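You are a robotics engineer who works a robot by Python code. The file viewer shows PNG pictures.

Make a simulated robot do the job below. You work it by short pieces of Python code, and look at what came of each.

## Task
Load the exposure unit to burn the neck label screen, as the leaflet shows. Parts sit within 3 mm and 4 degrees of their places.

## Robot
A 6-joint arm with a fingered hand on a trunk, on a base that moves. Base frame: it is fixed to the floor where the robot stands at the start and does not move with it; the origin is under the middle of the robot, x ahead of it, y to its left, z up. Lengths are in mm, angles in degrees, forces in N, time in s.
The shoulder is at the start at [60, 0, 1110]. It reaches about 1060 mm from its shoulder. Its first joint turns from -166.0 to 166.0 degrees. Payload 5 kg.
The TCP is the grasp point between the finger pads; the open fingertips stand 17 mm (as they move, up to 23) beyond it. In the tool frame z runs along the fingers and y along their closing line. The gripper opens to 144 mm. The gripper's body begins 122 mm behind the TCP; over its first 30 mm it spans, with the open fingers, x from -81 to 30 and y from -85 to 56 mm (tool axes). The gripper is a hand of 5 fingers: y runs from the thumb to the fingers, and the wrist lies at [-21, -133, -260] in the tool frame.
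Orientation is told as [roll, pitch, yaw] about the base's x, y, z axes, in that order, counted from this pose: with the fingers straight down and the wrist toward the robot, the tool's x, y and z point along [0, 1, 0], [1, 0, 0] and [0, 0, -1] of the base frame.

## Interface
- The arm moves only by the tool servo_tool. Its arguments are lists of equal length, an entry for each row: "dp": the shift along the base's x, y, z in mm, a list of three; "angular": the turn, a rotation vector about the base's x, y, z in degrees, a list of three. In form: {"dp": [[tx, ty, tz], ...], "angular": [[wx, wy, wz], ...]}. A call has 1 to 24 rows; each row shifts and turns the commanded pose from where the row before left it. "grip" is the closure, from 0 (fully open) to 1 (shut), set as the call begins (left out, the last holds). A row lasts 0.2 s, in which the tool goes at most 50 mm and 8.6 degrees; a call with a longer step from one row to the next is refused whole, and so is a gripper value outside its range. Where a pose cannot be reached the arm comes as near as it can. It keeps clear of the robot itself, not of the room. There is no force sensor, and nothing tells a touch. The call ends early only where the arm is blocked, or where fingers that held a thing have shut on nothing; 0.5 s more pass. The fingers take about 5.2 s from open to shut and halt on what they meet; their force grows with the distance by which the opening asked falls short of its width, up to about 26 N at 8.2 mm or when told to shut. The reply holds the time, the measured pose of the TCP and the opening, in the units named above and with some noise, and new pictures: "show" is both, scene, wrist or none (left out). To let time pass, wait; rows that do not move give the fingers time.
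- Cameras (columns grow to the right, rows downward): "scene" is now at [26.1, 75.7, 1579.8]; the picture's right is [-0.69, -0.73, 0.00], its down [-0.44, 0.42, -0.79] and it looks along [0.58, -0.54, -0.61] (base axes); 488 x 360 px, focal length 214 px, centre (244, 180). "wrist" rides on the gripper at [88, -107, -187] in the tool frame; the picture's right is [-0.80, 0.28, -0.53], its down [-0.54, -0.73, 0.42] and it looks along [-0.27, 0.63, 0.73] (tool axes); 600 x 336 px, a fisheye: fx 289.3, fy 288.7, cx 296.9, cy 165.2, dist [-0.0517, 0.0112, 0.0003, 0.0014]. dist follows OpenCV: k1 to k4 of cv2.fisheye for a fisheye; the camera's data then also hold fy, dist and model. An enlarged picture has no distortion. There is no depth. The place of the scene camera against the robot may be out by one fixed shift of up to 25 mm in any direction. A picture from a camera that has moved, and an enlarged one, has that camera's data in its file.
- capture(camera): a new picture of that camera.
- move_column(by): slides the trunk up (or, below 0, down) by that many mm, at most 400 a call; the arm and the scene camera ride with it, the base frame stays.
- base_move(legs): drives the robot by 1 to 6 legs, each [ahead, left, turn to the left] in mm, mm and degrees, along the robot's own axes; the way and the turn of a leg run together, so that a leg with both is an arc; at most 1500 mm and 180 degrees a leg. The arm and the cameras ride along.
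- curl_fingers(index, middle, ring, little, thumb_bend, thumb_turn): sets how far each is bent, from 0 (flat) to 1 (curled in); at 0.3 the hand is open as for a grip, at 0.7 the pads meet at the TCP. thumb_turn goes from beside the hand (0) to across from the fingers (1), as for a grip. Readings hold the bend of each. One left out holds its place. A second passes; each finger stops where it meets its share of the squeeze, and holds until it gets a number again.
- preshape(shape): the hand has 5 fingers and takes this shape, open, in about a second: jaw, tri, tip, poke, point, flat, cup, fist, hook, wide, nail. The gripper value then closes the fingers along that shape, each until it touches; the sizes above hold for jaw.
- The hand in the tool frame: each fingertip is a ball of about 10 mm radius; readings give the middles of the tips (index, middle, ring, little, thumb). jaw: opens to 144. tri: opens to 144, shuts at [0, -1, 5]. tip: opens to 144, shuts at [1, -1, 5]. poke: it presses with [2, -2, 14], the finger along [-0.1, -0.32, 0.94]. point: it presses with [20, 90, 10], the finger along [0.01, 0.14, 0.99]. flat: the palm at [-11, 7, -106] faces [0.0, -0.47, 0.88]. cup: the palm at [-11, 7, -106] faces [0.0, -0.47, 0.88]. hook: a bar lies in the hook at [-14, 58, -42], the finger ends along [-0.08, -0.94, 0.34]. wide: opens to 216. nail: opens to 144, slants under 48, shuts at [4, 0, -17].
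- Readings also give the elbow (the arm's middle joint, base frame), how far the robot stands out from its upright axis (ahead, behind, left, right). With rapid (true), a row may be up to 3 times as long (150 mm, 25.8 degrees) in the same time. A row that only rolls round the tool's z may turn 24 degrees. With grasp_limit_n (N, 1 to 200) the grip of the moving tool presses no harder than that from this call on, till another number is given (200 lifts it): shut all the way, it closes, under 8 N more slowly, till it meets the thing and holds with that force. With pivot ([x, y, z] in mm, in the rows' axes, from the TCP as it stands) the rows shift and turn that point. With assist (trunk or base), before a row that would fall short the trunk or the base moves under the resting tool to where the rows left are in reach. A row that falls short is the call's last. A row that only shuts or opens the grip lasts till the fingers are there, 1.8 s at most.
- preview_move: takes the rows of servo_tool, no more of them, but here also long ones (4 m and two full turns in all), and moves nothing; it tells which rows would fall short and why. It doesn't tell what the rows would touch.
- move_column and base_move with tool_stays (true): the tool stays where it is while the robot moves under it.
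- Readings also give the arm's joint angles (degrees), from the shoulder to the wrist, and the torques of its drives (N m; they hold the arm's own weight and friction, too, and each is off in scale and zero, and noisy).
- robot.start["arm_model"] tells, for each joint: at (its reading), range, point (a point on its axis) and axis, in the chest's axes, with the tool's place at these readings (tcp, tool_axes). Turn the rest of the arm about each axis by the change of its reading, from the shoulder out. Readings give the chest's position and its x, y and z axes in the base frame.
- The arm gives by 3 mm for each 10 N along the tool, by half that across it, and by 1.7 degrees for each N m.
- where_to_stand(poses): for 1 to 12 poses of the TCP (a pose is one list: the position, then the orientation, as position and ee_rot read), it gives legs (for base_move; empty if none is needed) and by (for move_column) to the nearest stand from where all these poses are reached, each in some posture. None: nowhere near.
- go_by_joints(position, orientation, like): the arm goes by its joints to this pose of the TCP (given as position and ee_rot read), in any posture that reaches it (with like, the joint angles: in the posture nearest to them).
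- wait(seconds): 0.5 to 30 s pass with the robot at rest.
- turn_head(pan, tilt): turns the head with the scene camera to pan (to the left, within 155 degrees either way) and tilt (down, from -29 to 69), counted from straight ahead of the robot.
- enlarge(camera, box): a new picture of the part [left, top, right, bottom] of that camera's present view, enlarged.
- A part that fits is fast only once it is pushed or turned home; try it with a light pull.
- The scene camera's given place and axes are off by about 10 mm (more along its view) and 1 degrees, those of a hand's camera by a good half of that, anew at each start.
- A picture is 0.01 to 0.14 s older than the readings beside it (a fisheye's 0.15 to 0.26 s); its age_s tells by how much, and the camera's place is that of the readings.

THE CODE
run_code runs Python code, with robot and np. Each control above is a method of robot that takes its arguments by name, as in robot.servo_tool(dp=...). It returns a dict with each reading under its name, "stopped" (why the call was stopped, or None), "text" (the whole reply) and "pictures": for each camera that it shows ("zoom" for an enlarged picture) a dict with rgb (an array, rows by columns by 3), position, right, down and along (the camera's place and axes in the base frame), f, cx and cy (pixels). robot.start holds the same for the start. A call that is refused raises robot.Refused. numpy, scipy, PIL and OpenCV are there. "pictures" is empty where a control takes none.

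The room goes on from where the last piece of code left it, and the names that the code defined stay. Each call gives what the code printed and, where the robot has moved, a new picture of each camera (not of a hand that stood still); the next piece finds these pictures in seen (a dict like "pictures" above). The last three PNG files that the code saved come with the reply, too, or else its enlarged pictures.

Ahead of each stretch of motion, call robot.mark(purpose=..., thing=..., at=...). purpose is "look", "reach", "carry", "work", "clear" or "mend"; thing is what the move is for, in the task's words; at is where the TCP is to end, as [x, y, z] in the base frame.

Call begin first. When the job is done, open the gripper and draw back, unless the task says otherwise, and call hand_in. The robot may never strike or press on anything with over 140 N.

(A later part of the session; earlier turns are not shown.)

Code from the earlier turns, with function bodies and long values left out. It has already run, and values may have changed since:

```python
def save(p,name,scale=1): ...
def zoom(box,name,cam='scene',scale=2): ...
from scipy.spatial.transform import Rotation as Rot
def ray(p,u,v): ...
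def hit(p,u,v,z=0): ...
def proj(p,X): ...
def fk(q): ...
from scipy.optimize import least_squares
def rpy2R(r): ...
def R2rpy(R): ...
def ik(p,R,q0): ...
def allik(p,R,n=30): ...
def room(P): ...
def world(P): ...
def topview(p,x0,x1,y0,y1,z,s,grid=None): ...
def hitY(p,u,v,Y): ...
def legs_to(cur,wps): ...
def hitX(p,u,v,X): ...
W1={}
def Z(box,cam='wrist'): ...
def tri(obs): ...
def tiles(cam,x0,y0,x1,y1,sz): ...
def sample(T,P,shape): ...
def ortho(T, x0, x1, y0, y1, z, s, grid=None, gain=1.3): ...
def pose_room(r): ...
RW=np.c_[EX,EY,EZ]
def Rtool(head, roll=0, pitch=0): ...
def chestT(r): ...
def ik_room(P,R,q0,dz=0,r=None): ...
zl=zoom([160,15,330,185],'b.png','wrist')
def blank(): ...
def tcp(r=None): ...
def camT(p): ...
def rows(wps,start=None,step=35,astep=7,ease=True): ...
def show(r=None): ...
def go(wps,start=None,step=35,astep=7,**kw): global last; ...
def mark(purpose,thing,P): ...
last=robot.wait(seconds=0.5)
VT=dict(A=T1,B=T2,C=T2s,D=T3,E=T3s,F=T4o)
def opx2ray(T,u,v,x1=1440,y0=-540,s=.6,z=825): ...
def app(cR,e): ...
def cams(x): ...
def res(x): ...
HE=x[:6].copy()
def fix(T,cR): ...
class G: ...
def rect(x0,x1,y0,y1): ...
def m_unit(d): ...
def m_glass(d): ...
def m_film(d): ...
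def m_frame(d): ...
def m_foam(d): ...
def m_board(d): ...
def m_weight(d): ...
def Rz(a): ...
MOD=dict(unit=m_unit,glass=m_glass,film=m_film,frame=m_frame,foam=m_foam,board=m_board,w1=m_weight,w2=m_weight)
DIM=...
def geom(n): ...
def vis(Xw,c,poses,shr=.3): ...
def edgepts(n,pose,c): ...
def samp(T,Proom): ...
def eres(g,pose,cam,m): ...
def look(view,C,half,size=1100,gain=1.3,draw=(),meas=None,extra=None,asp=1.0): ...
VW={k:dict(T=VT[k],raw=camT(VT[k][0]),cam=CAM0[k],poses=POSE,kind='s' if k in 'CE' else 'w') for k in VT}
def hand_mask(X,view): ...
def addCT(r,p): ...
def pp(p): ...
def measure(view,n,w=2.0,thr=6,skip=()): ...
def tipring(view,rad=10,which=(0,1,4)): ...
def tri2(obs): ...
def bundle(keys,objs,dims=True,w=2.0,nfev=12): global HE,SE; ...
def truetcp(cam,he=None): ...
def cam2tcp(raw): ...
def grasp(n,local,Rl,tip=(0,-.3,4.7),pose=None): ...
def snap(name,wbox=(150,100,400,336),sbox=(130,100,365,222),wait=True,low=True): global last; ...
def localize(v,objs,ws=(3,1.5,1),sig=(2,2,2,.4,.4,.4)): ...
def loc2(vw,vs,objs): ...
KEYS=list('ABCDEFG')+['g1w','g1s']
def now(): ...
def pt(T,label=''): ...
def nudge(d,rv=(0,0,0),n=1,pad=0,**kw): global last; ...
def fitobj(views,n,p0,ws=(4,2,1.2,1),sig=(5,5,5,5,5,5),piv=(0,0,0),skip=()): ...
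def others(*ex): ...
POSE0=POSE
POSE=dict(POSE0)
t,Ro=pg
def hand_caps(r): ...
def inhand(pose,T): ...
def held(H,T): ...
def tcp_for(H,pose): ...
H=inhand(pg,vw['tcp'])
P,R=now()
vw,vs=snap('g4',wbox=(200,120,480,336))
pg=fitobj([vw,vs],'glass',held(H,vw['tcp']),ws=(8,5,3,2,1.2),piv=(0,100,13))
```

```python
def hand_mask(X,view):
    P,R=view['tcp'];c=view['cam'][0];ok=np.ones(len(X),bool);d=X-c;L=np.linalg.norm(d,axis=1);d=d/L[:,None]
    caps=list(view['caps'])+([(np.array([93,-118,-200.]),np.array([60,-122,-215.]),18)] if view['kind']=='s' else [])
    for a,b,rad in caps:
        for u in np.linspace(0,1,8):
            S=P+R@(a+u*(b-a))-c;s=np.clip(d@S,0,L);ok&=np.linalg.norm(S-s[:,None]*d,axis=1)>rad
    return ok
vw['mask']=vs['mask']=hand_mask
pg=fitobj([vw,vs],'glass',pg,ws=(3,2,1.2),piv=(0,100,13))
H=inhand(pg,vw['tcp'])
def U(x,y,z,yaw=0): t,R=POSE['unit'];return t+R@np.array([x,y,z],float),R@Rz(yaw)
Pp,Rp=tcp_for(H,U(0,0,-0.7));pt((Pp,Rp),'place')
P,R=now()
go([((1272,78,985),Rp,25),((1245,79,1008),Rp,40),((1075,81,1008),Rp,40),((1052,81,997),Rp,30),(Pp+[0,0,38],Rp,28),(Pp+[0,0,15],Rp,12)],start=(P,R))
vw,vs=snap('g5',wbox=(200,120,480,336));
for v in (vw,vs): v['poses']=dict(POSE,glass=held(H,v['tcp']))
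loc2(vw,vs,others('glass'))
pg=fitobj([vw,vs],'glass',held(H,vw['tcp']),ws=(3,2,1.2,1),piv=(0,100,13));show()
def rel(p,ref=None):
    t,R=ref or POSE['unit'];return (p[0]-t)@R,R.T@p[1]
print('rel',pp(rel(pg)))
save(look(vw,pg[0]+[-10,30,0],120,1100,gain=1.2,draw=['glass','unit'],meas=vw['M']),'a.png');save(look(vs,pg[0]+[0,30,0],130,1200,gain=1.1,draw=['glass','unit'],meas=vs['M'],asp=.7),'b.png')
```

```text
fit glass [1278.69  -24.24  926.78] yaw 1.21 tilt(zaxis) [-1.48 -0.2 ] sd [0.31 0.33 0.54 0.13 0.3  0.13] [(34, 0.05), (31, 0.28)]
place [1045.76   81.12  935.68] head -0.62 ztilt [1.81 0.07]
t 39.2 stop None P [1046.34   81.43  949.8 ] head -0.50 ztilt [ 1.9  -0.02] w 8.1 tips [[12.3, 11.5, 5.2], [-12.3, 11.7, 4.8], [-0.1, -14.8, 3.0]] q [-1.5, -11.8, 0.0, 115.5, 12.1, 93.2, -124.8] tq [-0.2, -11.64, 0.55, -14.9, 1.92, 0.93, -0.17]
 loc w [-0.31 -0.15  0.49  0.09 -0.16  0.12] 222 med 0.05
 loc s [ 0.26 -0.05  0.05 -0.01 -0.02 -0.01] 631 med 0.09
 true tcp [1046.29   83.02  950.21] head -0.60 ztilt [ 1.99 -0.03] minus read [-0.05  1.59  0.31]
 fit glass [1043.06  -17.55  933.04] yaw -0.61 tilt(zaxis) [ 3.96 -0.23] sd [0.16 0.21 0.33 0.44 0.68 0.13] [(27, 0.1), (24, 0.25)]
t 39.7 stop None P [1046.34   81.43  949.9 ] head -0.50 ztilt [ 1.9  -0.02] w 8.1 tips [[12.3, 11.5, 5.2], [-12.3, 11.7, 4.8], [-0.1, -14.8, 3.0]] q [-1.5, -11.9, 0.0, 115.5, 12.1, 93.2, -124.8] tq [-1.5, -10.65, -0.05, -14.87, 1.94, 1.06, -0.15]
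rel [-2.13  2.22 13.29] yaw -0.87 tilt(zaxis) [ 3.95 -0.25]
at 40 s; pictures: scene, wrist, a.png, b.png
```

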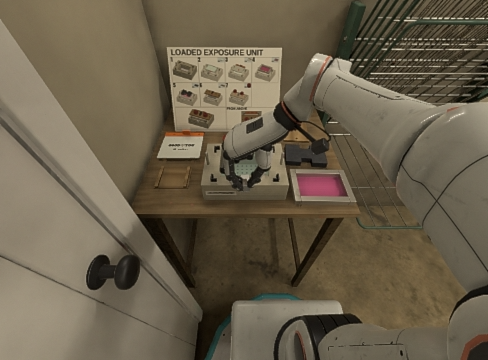

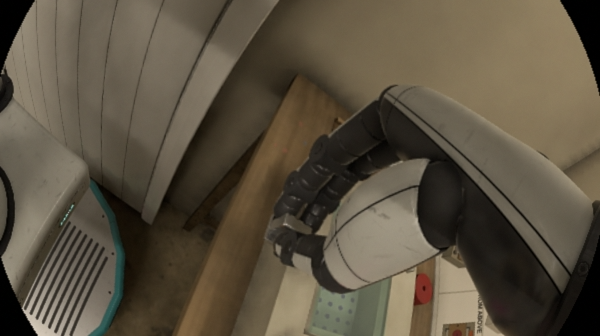

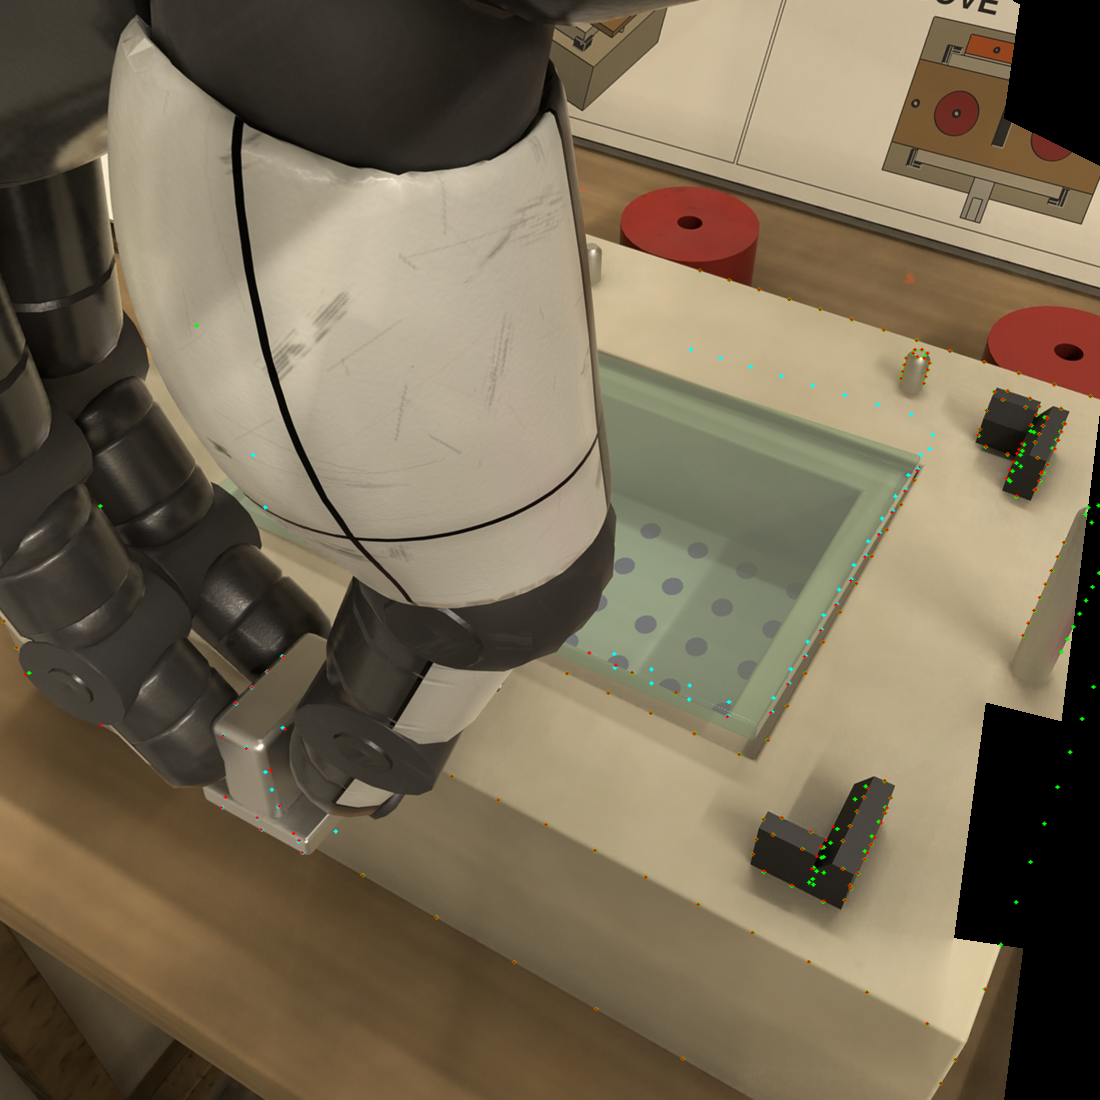

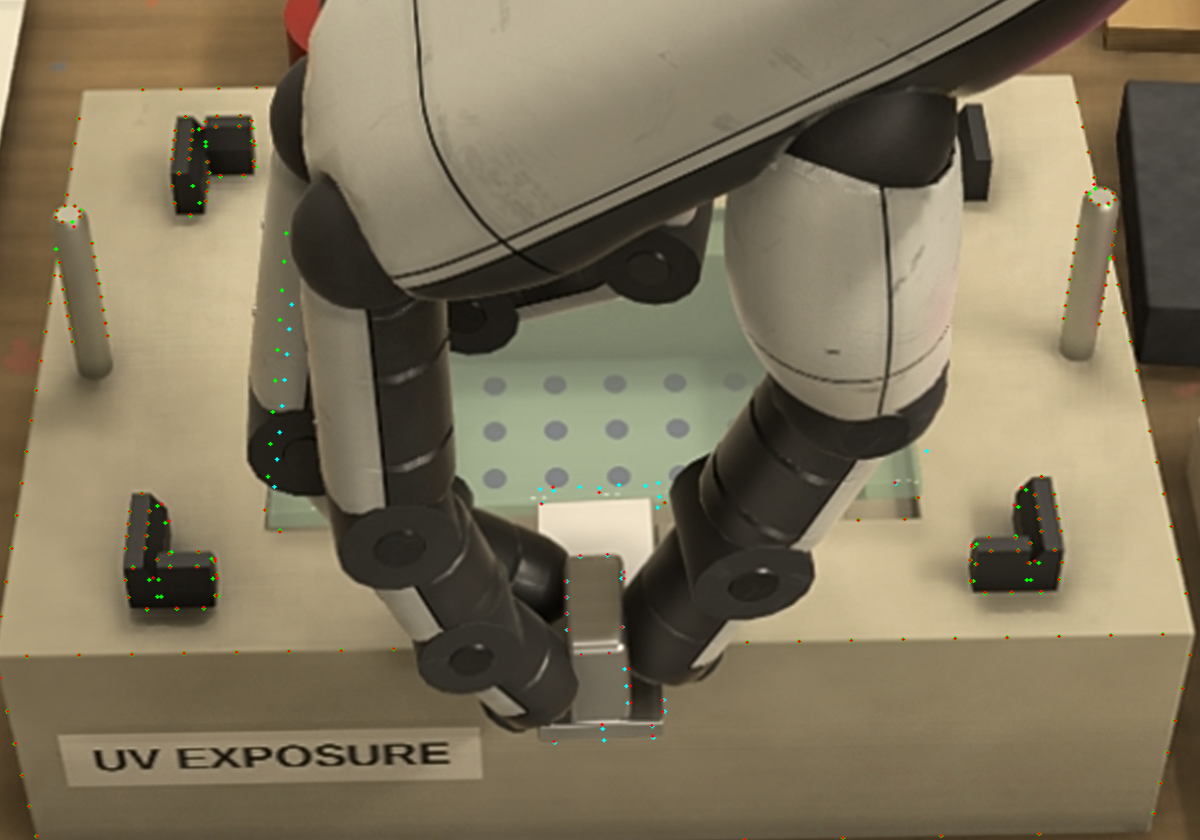

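```python
def tilted(p,piv,rv):
    R=Rot.from_rotvec(rv,degrees=True).as_matrix()@p[1];piv=np.array(piv,float);return p[0]+p[1]@piv-R@piv,R
for a in (4,5,6):
    pg=fitobj([vw,vs],'glass',tilted(held(H,vw['tcp']),(0,100,13),(a,0,0)),ws=(2,1.2,.8),piv=(0,100,13));print('rel',pp(rel(pg)))
for a in (2,4,6):
    p4=fitobj([VW['g4w'],VW['g4s']],'glass',tilted(held(H,VW['g4w']['tcp']),(0,100,13),(a,0,0)),ws=(3,2,1.2,.8),piv=(0,100,13))
save(look(vw,U(-50,0,0)[0],75,1100,gain=1.4,draw=['glass'],meas=vw['M']),'a.png');save(look(vs,pg[0]+[0,60,0],90,1200,gain=1.1,draw=['glass'],meas=vs['M'],asp=.6),'b.png')
save(look(VW['g4w'],p4[0]+[-20,30,0],110,900,gain=1.1,draw=['glass']),'c.png')
```

```text
fit glass [1044.7   -17.2   926.23] yaw 0.22 tilt(zaxis) [ 2.47 -3.98] sd [0.18 0.2  0.34 0.12 0.4  0.09] [(33, 0.04), (24, 0.19)]
rel [-0.48  2.56  6.48] yaw -0.03 tilt(zaxis) [ 2.45 -3.99]
 fit glass [1046.01  -16.09  922.45] yaw 0.55 tilt(zaxis) [-0.46 -6.64] sd [0.22 0.29 0.44 0.54 0.76 0.21] [(29, 0.08), (21, 0.43)]
rel [0.82 3.66 2.7 ] yaw 0.30 tilt(zaxis) [-0.49 -6.63]
 fit glass [1045.76  -16.32  924.48] yaw 0.22 tilt(zaxis) [-1.7  -5.69] sd [0.27 0.29 0.46 0.23 0.49 0.13] [(30, 0.07), (20, 0.37)]
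rel [0.58 3.43 4.73] yaw -0.03 tilt(zaxis) [-1.73 -5.68]
 fit glass [1279.35  -22.69  921.3 ] yaw 2.14 tilt(zaxis) [ 1.32 -4.24] sd [0.28 0.36 0.63 0.15 0.21 0.11] [(36, 0.02), (36, 0.19)]
 fit glass [1279.34  -22.69  921.3 ] yaw 2.14 tilt(zaxis) [ 1.31 -4.24] sd [0.27 0.36 0.63 0.15 0.21 0.11] [(36, 0.02), (35, 0.17)]
 fit glass [1279.34  -22.67  921.32] yaw 2.14 tilt(zaxis) [ 1.32 -4.25] sd [0.27 0.36 0.63 0.15 0.21 0.11] [(36, 0.02), (35, 0.16)]
at 40 s; pictures: a.png, b.png, c.png
```

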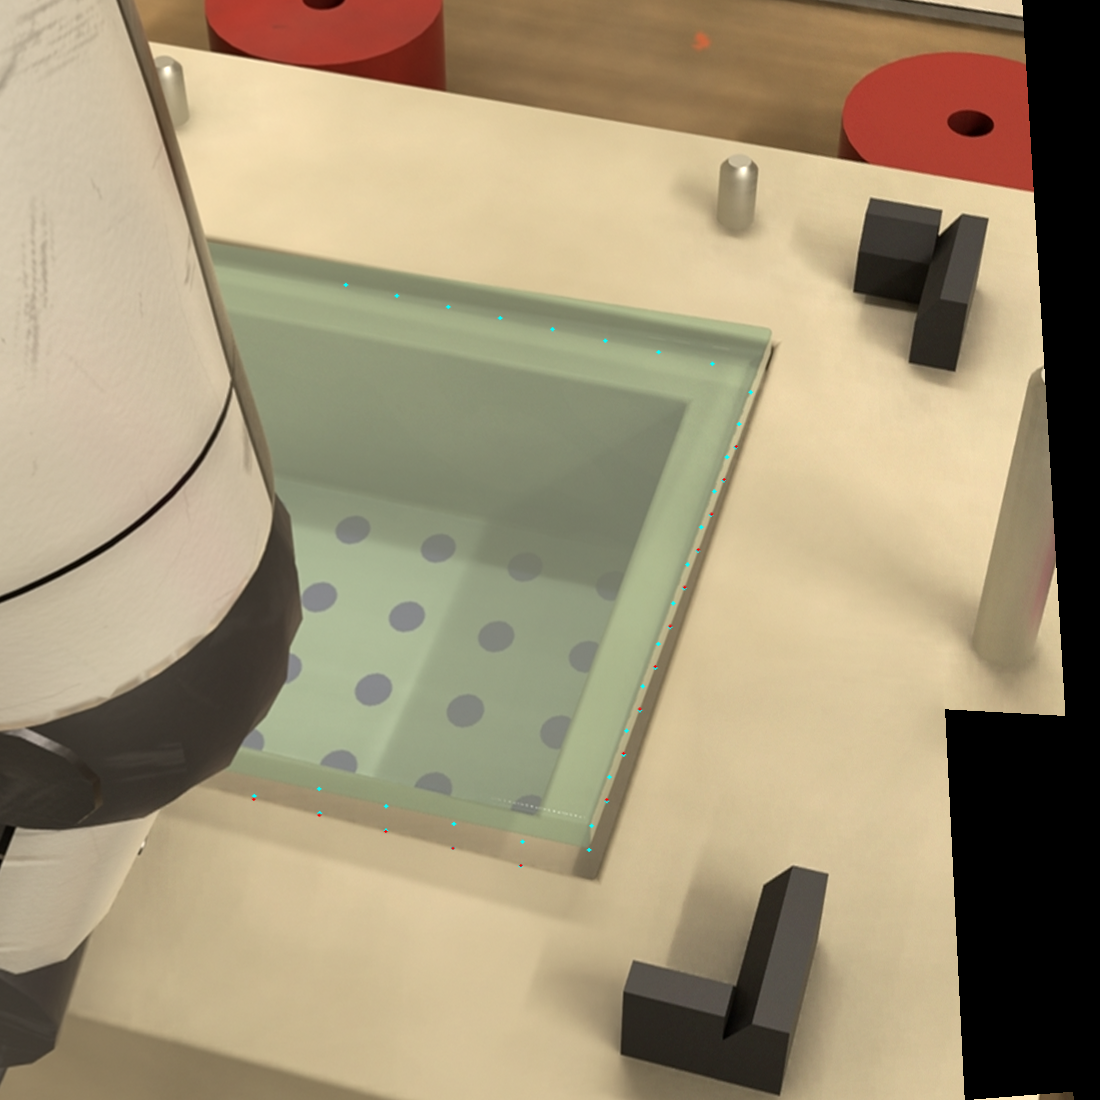

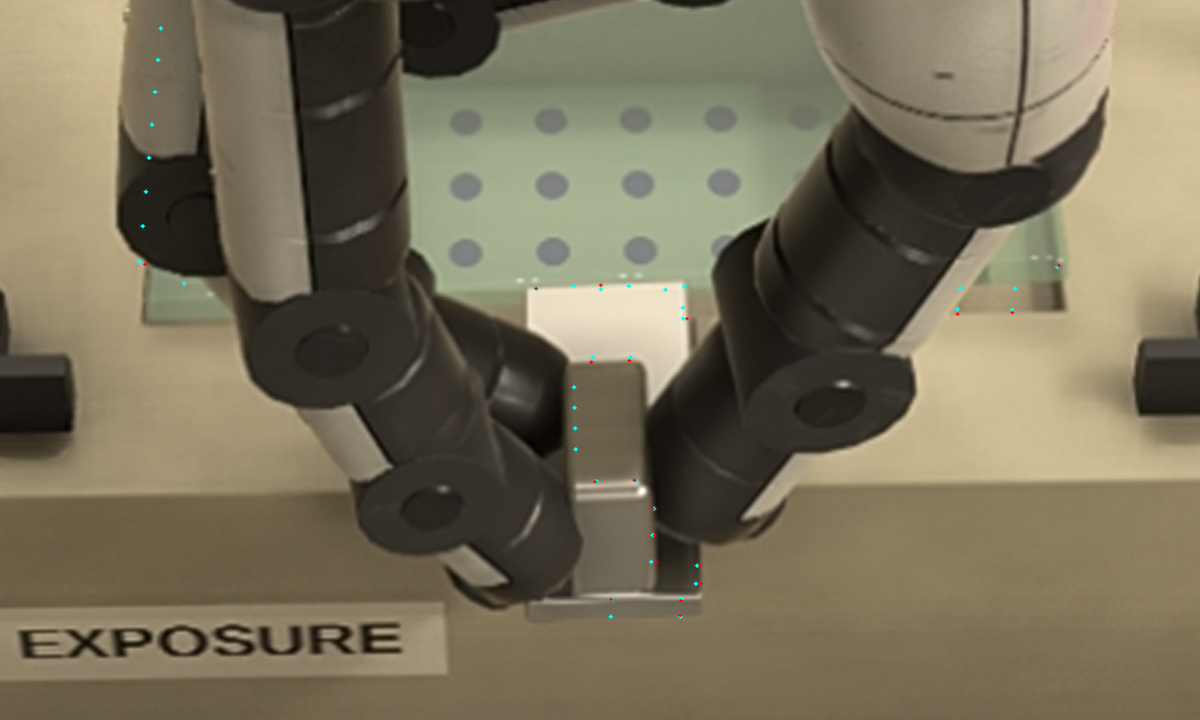

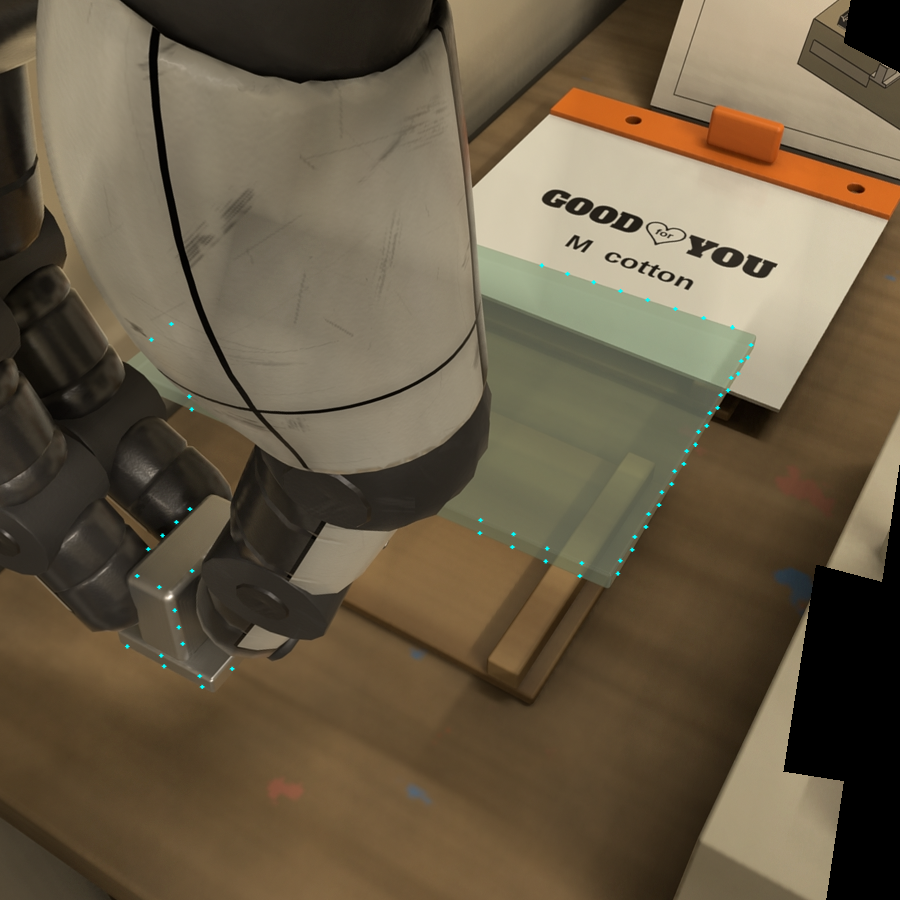

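```python
pg=fitobj([vw,vs],'glass',tilted(held(H,vw['tcp']),(0,100,13),(4,2.5,0)),ws=(2,1.2,.8),piv=(0,100,13));print('rel',pp(rel(pg)))
H=inhand(pg,vw['tcp'])
w1_=tcp_for(H,tilted(U(0.2,0.8,6.5),(0,0,0),(3.5,1,0)));w2_=tcp_for(H,tilted(U(0.1,-0.3,3.8),(0,0,0),(3,0,0)))
go([w1_,w2_],start=vw['tcp'],step=4,astep=1)
def check(name,n,statics,piv,wbox=(200,120,480,336),ws=(2,1.2,.8),**kw):
    global vw,vs
    vw,vs=snap(name,wbox=wbox)
    for v in (vw,vs): v['poses']=dict(POSE);v['poses'][n]=held(H,v['tcp'])
    loc2(vw,vs,statics);p0=held(H,vw['tcp']);print(' predicted rel',pp(rel(p0)))
    p=fitobj([vw,vs],n,p0,ws=ws,piv=piv,**kw);print(' rel',pp(rel(p)));return p
pg=check('g6','glass',others('glass'),(0,100,13))
save(look(vw,U(-50,0,0)[0],85,1000,gain=1.3,draw=['glass'],meas=vw['M']),'a.png');save(look(vs,pg[0]+[0,60,0],90,1100,gain=1.1,draw=['glass'],meas=vs['M'],asp=.6),'b.png')
```

```text
fit glass [1044.7   -17.21  926.22] yaw 0.22 tilt(zaxis) [ 2.49 -3.99] sd [0.17 0.2  0.34 0.12 0.4  0.09] [(33, 0.04), (24, 0.19)]
rel [-0.48  2.56  6.47] yaw -0.03 tilt(zaxis) [ 2.47 -4.  ]
t 40.9 stop None P [1045.62   80.34  946.3 ] head -0.50 ztilt [ 4.49 -0.94] w 8.1 tips [[10.8, 11.2, 4.3], [-12.3, 11.7, 4.8], [-0.1, -14.8, 3.0]] q [0.3, -12.1, 0.0, 117.0, 15.0, 92.9, -128.1] tq [-1.34, -10.65, 0.32, -14.91, 2.03, 1.11, -0.1]
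 loc w [-0.06 -0.11  0.52  0.01 -0.01  0.02] 211 med 0.05
 loc s [ 0.28 -0.04  0.03 -0.01 -0.03 -0.  ] 619 med 0.09
 true tcp [1045.66   80.72  947.03] head -0.60 ztilt [ 4.46 -1.1 ] minus read [0.04 0.39 0.63]
 predicted rel [-0.24 -0.17  5.11] yaw -0.12 tilt(zaxis) [ 0.01 -2.92]
 fit glass [1045.49  -19.13  924.09] yaw 0.60 tilt(zaxis) [-0.3  -3.58] sd [0.16 0.18 0.29 0.1  0.3  0.09] [(34, 0.04), (33, 0.21)]
 rel [0.3  0.63 4.34] yaw 0.35 tilt(zaxis) [-0.31 -3.58]
at 41 s; pictures: scene, wrist, a.png, b.png
```

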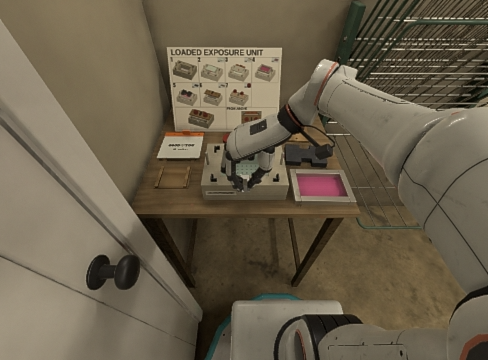

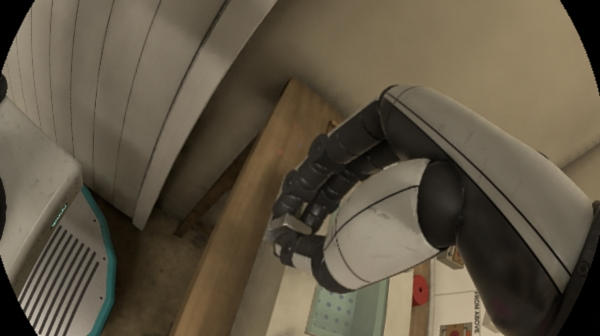

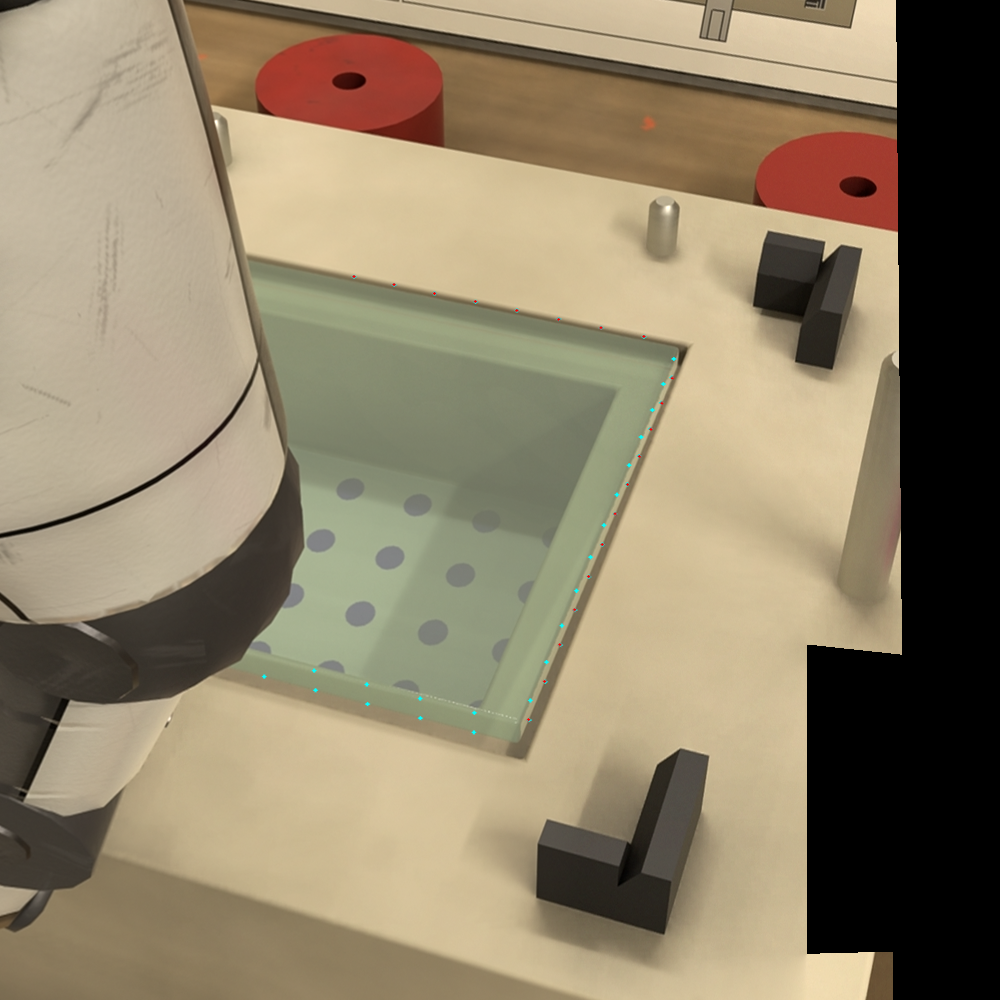

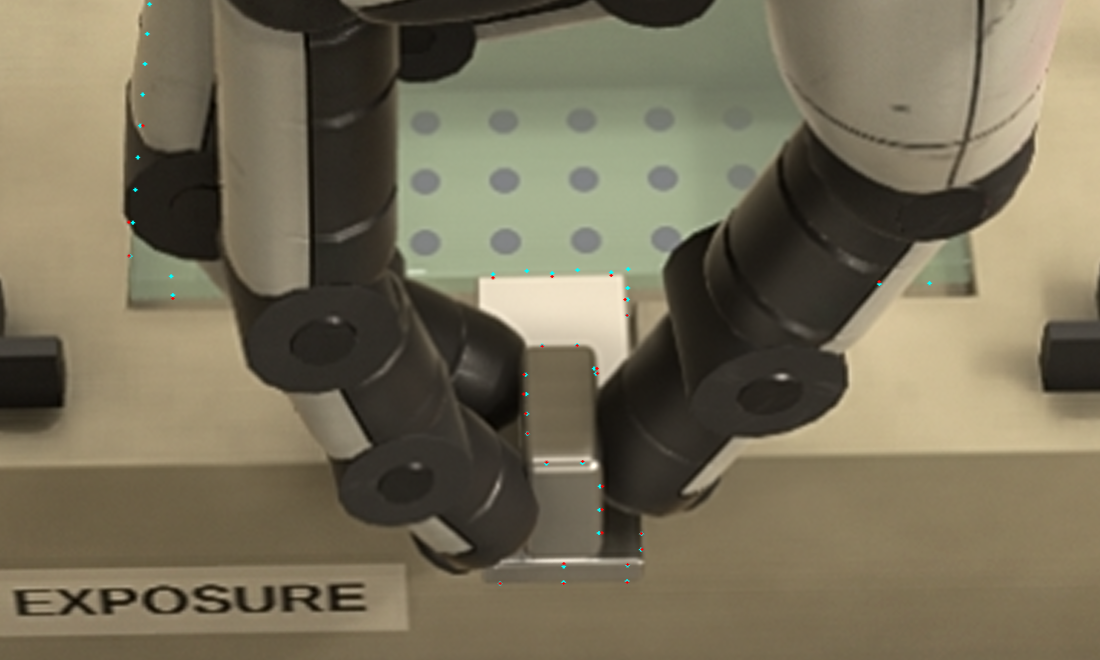

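```python
H=inhand(pg,vw['tcp'])
go([tcp_for(H,tilted(U(0,-0.5,4.5),(0,100,13),(2.5,0,0))),tcp_for(H,tilted(U(0,-0.3,-0.7),(0,100,13),(1.5,0,0)))],start=vw['tcp'],step=4,astep=1)
H=inhand(U(0,-0.3,-0.7),tcp_for(H,tilted(U(0,-0.3,-0.7),(0,100,13),(1.5,0,0))))
pg=check('g7','glass',others('glass'),(0,100,13))
save(look(vw,U(-40,30,0)[0],100,1000,gain=1.3,draw=['glass'],meas=vw['M']),'a.png');save(look(vs,pg[0]+[0,60,0],90,1100,gain=1.1,asp=.6),'b.png')
```

```text
t 42.6 stop None P [1046.1   80.   936.9] head -0.50 ztilt [ 4.36 -3.24] w 8.6 tips [[12.4, 10.9, 4.6], [-12.3, 11.7, 4.8], [-0.1, -14.8, 3.0]] q [0.0, -13.3, 0.0, 119.6, 16.8, 89.2, -128.7] tq [-1.78, -9.91, 0.44, -14.0, 1.75, 0.83, -0.17]
 loc w [ 0.48 -0.14 -0.38 -0.08 -0.09  0.09] 212 med 0.05
 loc s [ 0.33  0.09  0.01  0.   -0.02 -0.01] 568 med 0.09
 true tcp [1046.12   80.61  936.03] head -0.58 ztilt [ 4.27 -3.25] minus read [ 0.06  0.51 -0.87]
 predicted rel [ 0.42 -0.65 -0.28] yaw 0.20 tilt(zaxis) [-0.12  0.07]
 fit glass [1045.52  -20.53  919.84] yaw 0.39 tilt(zaxis) [-0.17  0.21] sd [0.17 0.19 0.31 0.11 0.35 0.1 ] [(34, 0.04), (35, 0.29)]
 rel [ 0.32 -0.78  0.09] yaw 0.14 tilt(zaxis) [-0.17  0.21]
at 43 s; pictures: scene, wrist, a.png, b.png
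```

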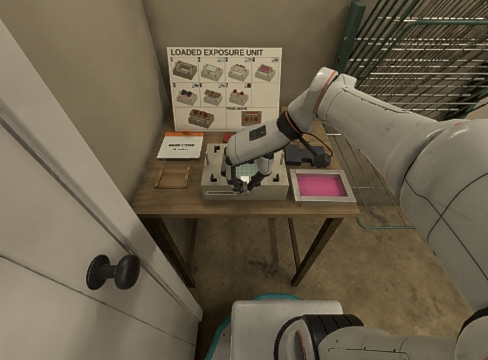

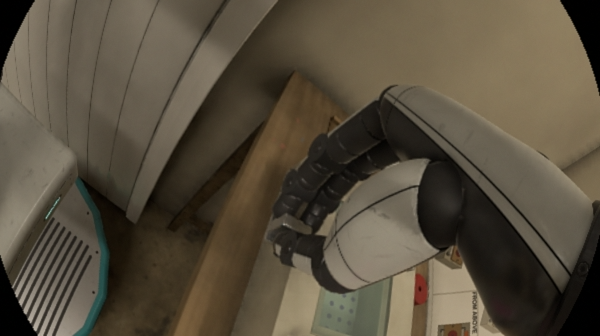

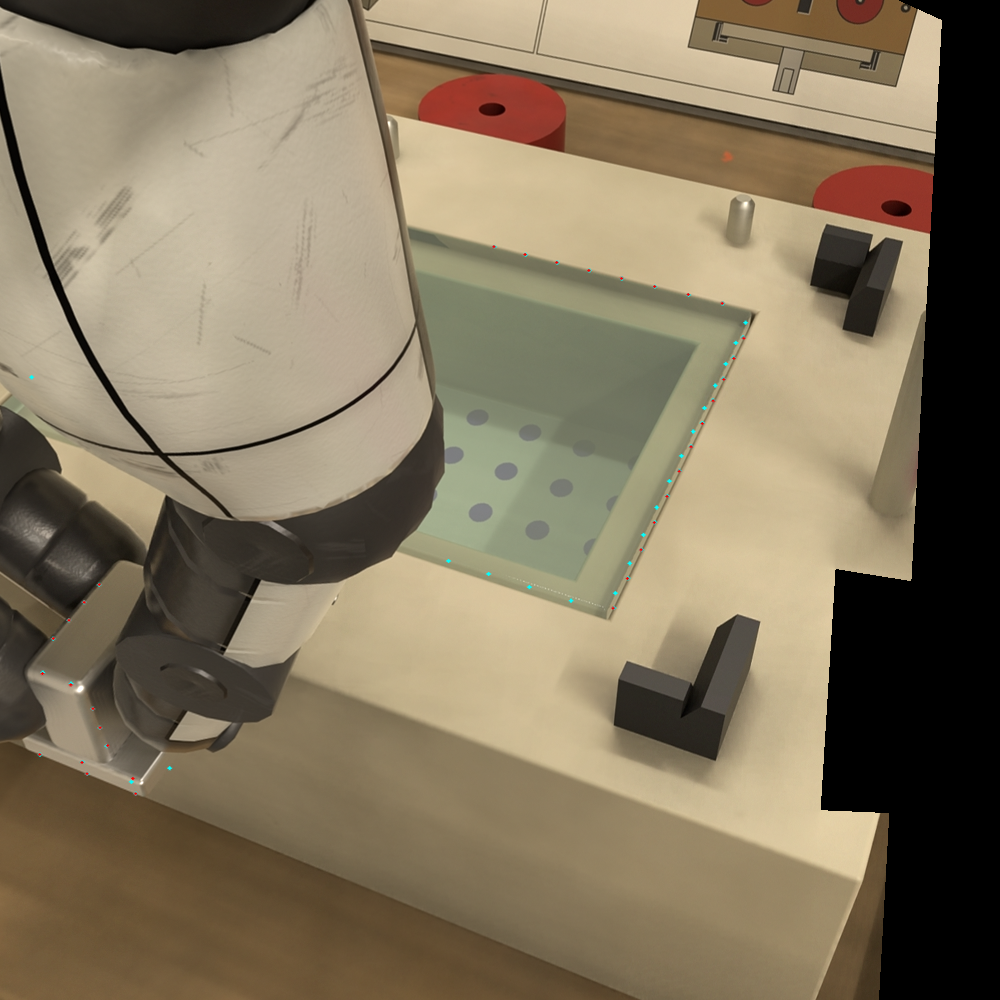

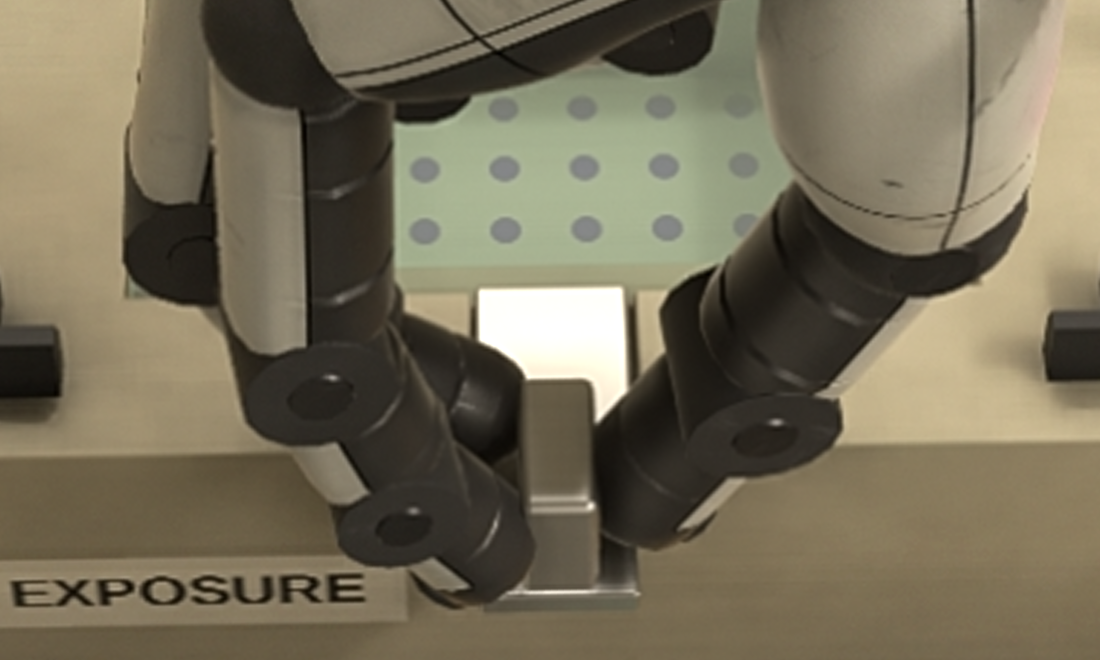

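```python
KEYS+=['g7w','g7s']
for k in ('g7w','g7s'): VW[k]['use']=others('glass')
def oray(k,u,v,x1=1440): return opx2ray(VT[k],u,v,x1=x1)
def onz(v,d,z):
    d=v['cam'][1]@d;return v['cam'][0]+d*(z-v['cam'][0][2])/d[2]
print('table edge',onz(VW['D'],oray('D',57,30),850),onz(VW['D'],oray('D',64,900),850))
def zray(p,u,v): return np.array([(u-p['cx'])/p['f'],(v-p['cy'])/p['f'],1])
print('leaf TL',tri2([(VW['A'],zray(W1['leaf'],605/2,120/2)),(VW['B'],zray(zl,737/2,206/2))]))
print('leaf BL',tri2([(VW['A'],zray(W1['leaf'],170/2,512/2)),(VW['B'],zray(zl,401/2,718/2))]))
print('table corner',onz(VW['B'],zray(zl,497/2,460/2),850))
# room corner: vertical line seen from A and B
def planeline(v,d): d=v['cam'][1]@d;return v['cam'][0][:2],d[:2]
(a,da),(b,db)=planeline(VW['A'],zray(W1['leaf'],640/2,30/2)),planeline(VW['B'],zray(zl,620/2,152/2))
s=np.linalg.solve(np.c_[da,-db],b-a);print('room corner',a+s[0]*da)
print('wall base',onz(VW['A'],zray(W1['all'],100,342),0))
```

```text
table edge [1385.42 -478.8   850.  ] [1383.32   12.45  850.  ]
leaf TL (array([1326.63, -424.06, 1114.98]), [0.11, 0.11])
leaf BL (array([1326.45, -275.92,  853.79]), [0.44, 0.44])
table corner [1384.21 -480.67  850.  ]
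room corner [1397.19 -488.63]
wall base [1396.47  150.88    0.  ]
at 43 s; pictures: none, as the robot has not moved
```

```python
P,R=now()
mark('clear','glass',P+[0,0,60])
last=robot.servo_tool(dp=[[0,0,0]],angular=[[0,0,0]],grip=0.83);show()
go([(P+[0,0,20],R,12),(P+[0,-5,65],R,25)],start=(P,R))
POSE['glass']=U(0.3,-0.7,0)
Pg,Rg=grasp('film',(DIM['film']['tx'],0,11.6),Rtool(-90,3,-4),tip=(0,-1,4.2));pt((Pg,Rg),'goal')
mark('reach','film',Pg)
st=(P+[0,-5,65],R)
wps=[((1215,-160,1000),Rg,40),((1262,-228,950),Rg,35),(Pg+[0,0,28],Rg,20)]
dp,an=rows(wps,st);print(robot.preview_move(dp=dp,angular=an)['text'])
go(wps,start=st)
vw,vs=snap('f1',wbox=(130,130,420,336));loc2(vw,vs,list(POSE))
pgl=fitobj([vs],'glass',POSE['glass'],ws=(1.5,1),sig=(1,1,1,1,1,1));print(pp(rel(pgl)))
save(look(vw,POSE['film'][0]+[0,30,10],110,1000,gain=1.3,draw=['film'],extra=tipring(vw)),'a.png');save(look(vs,(1150,-80,900),230,1300,gain=1.1,asp=.6),'b.png')
```

```text
t 44.6 stop None P [1045.82   79.66  934.8 ] head -0.40 ztilt [ 4.17 -3.23] w 26.6 tips [[11.8, 21.7, 4.6], [-12.9, 21.8, 5.3], [-0.4, -23.8, 3.4]] q [0.1, -13.3, 0.0, 119.7, 16.9, 89.0, -128.8] tq [-1.29, -9.58, 0.64, -14.29, 1.81, 1.05, -0.07]
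t 46.5 stop None P [1046.02   75.26 1000.5 ] head -0.40 ztilt [ 4.17 -3.23] w 26.7 tips [[11.8, 21.7, 4.6], [-12.9, 21.8, 5.3], [-0.4, -23.8, 3.4]] q [0.0, -13.7, 0.0, 111.0, 12.0, 97.8, -126.1] tq [-0.53, -8.96, 0.49, -14.44, 2.04, 0.94, -0.1]
goal [1271.47 -243.29  881.3 ] head -89.94 ztilt [ 3.01 -3.98]
every row is in reach
fingertips at the last pose, as now bent (base frame): [[1065.0, -765.0, 904.0], [1042.0, -755.0, 903.0], [1033.0, -710.0, 983.0], [1019.0, -701.0, 991.0], [1073.0, -718.0, 902.0]]
t 51.4 stop None P [1272.25 -245.01  907.2 ] head -90.20 ztilt [ 3.09 -3.8 ] w 26.7 tips [[12.2, 22.1, 6.0], [-12.9, 21.8, 5.3], [0.6, -23.3, 3.7]] q [-32.8, 31.8, 0.0, 68.2, -40.8, 53.8, 32.7] tq [-0.88, -27.65, 0.07, -16.92, -0.72, -1.88, -0.23]
 loc w [-0.48  0.49  0.01 -0.09 -0.01  0.05] 178 med 0.04
 loc s [ 0.21  0.16 -0.07  0.01 -0.02  0.01] 542 med 0.13
 true tcp [1271.96 -243.2   907.43] head -90.24 ztilt [ 3.  -3.8] minus read [-0.29  1.81  0.73]
 fit glass [1046.15  -20.39  919.66] yaw 0.15 tilt(zaxis) [-0.24 -0.03] sd [0.19 0.76 0.76 0.43 0.84 0.25] [(21, 0.05)]
[ 0.95 -0.63 -0.09] yaw -0.10 tilt(zaxis) [-0.24 -0.03]
at 52 s; pictures: scene, wrist, a.png, b.png
```

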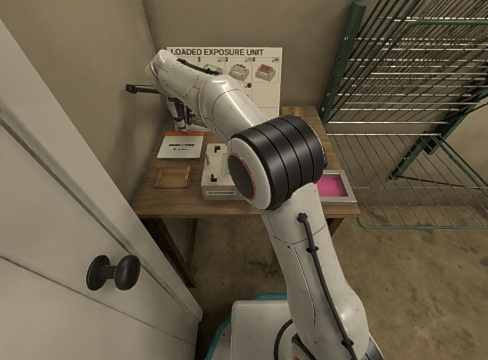

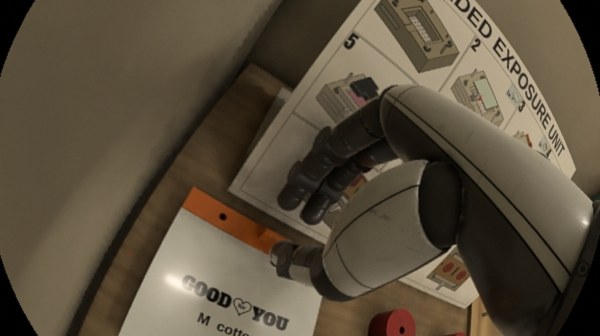

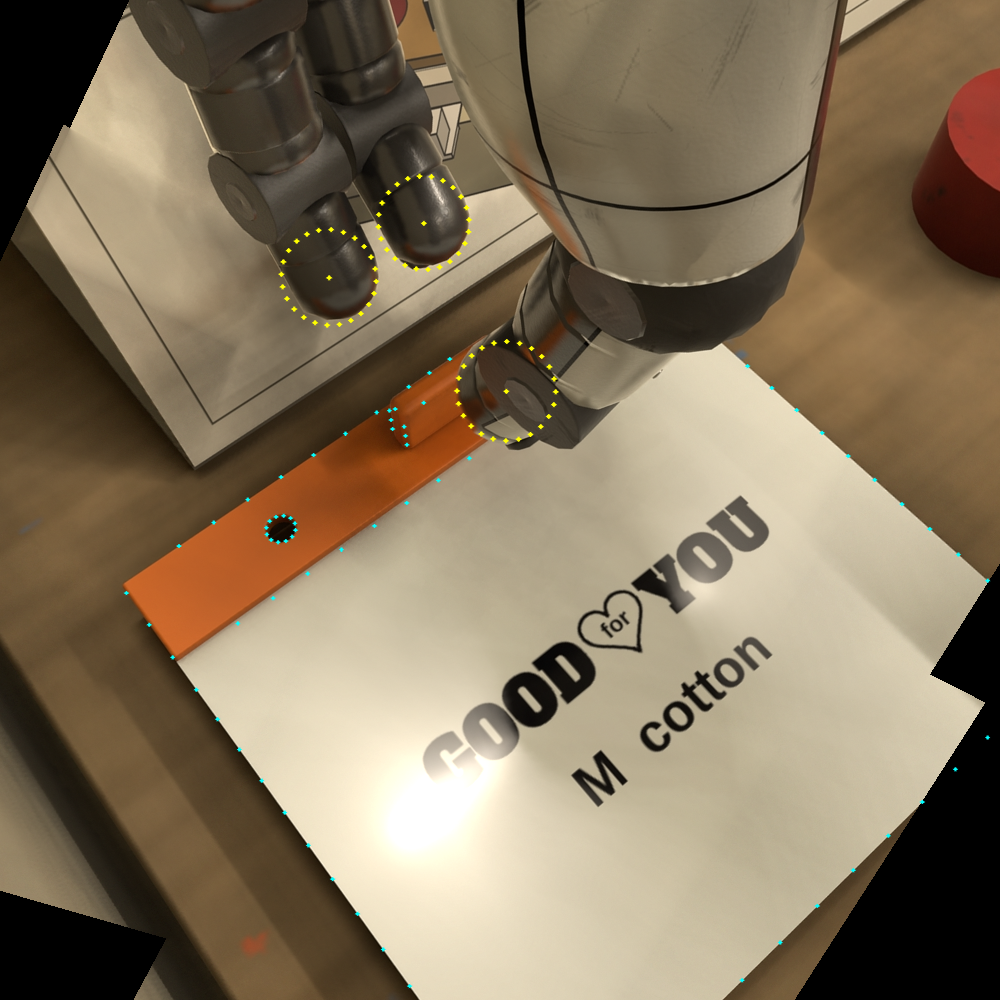

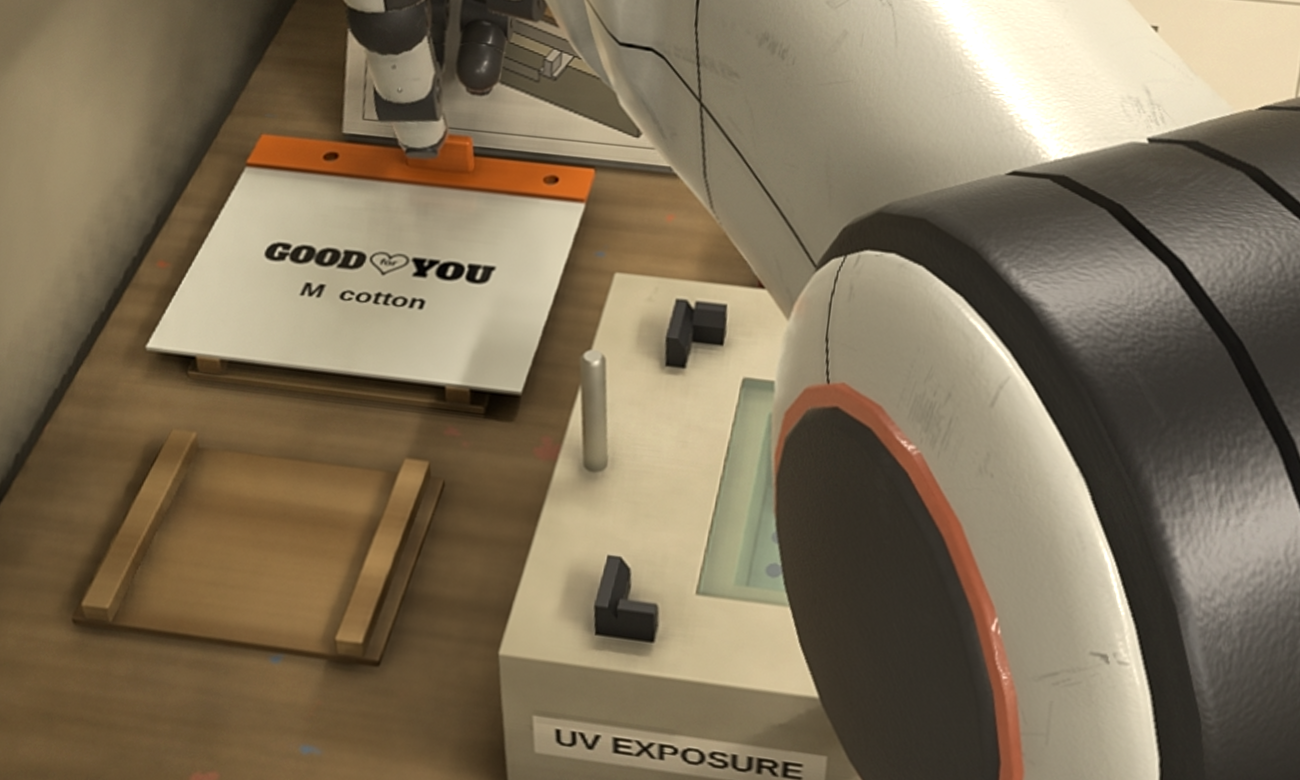

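```python
def m_film(d):
    g=G();a=d['a']
    g.poly([(-a,d['y1']),(-a,d['L']),(a,d['L']),(a,d['y1'])],-d['t'],18,'sheet',m=.04);g.solid(-a,a,d['y1'],d['L'],-d['t']-.9,-d['t'])
    g.poly([(-a,d['y1']),(-a,-d['y0']),(a,-d['y0']),(a,d['y1'])],0,[4,20,4],'strip',close=False,m=.06);g.solid(-a,a,-d['y0'],d['y1'],-d['t']-.9,0)
    for k in ('p1','p2'): g.circ((d[k],0,0),d['hr'],16,'hole')
    g.box(d['tx']-d['tw'],d['tx']+d['tw'],-d['tt'],d['tt'],0,d['th'],4,1,3,'tab',bottom=False,m=.2)
    return g.done()
MOD['film']=m_film;DIM['film']['y1']=11.2
def rebundle(objs,n=2):
    for _ in range(n):
        o=bundle(KEYS,objs,w=1,nfev=10)
        for k in KEYS:
            for m in objs:
                if m in VW[k].get('use',objs): VW[k]['poses'][m]=POSE[m]
    print(HE,{k:v for k,v in o['dev'].items() if VW[k]['kind']=='w'})
    for m in objs: print(m,pp(POSE[m]))
for v in (vw,vs): v['poses']=dict(POSE)
KEYS+=['f1w','f1s'];rebundle(others('glass'))
for n in ('unit','film'): print({k:round(v,2) for k,v in DIM[n].items()})
POSE['glass']=U(0.3,-0.7,0)
Pg,Rg=grasp('film',(DIM['film']['tx'],0,11.6),Rtool(-90,3,-4),tip=(0,-1,4.2));pt((Pg,Rg),'goal');pt(vw['tcp'],'is')
go([(Pg+[0,0,.5],Rg,13)],start=vw['tcp']);pt(now(),'now')
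```

```text
[-2.11 -0.5   7.12 -0.26  0.62 -0.25] {'A': array([-0.87,  1.62,  0.16,  0.12, -0.02,  0.02]), 'B': array([-7.24,  9.96, -0.52,  0.1 ,  0.01,  1.41]), 'D': array([ 0.01, -0.01,  0.12, -0.01, -0.02, -0.05]), 'F': array([ 0.42, -0.03, -0.09, -0.08, -0.05,  0.07]), 'g1w': array([-0.23,  0.01,  0.16, -0.04, -0.  ,  0.04]), 'g7w': array([-0.11, -0.12,  0.15,  0.03,  0.03, -0.04]), 'f1w': array([-0.08,  0.14, -0.34,  0.03, -0.03, -0.04])}
unit [1045.1   -19.91  919.83] yaw 0.22 tilt(zaxis) [0. 0.]
film [1280.69 -242.81  865.8 ] yaw 0.22 tilt(zaxis) [0. 0.]
frame [804.74  18.64 850.98] yaw -0.72 tilt(zaxis) [0. 0.]
foam [ 825.85 -124.92  850.68] yaw -4.97 tilt(zaxis) [0. 0.]
board [ 831.64 -337.54  859.04] yaw 86.01 tilt(zaxis) [0. 0.]
w1 [1101.37 -204.04  850.27] yaw 9.03 tilt(zaxis) [0. 0.]
w2 [ 958.79 -197.7   850.15] yaw 10.90 tilt(zaxis) [0. 0.]
{'W': 124.56, 'yb': 99.62, 'yf': 84.59, 'H': 69.14, 'rx': 70.83, 'ry': 50.82, 'rd': 5.06, 's': 13.8, 'wx': 60.14, 'wy': 40.09, 'tx': 111.8, 'th': 46.83, 'tr': 3.98, 'tr2': 2.83, 'xi': 90.66, 'xo': 97.53, 'yi': 65.75, 'yo': 72.43, 'bh': 13.38, 'ch': 2.78, 'y0': 51.6, 'x0': 79.43, 'p1': 39.96, 'p2': -57.86, 'py': 78.84, 'ph': 11.31, 'pr': 3.01, 'pr2': 1.78, 'dx': 14.72, 'dy': 15.58, 'dx0': 0.08, 'dy0': 0.03, 'dz': 39.04, 'dr': 2.1, 'dry': 4.02}
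{'a': 75.14, 'y0': 11.07, 'y1': 10.99, 'L': 133.23, 't': 2.23, 'p1': 40.01, 'p2': -57.9, 'hr': 3.36, 'tx': -9.06, 'tw': 14.69, 'tt': 2.79, 'th': 16.28}
goal [1271.41 -243.55  881.65] head -89.99 ztilt [ 3.01 -3.99]
is [1271.87 -243.69  907.64] head -90.21 ztilt [ 3.02 -3.84]
t 52.7 stop None P [1270.87 -243.88  882.8 ] head -90.20 ztilt [ 3.09 -3.8 ] w 26.6 tips [[12.4, 22.3, 5.0], [-12.9, 21.8, 5.3], [0.6, -23.3, 3.7]] q [-32.7, 32.3, 0.0, 71.0, -41.2, 50.2, 35.7] tq [-0.62, -25.55, 0.55, -15.81, -0.59, -1.78, -0.21]
now [1269.97 -244.43  881.63] head -90.33 ztilt [ 2.89 -3.93]
at 53 s; pictures: scene, wrist
```

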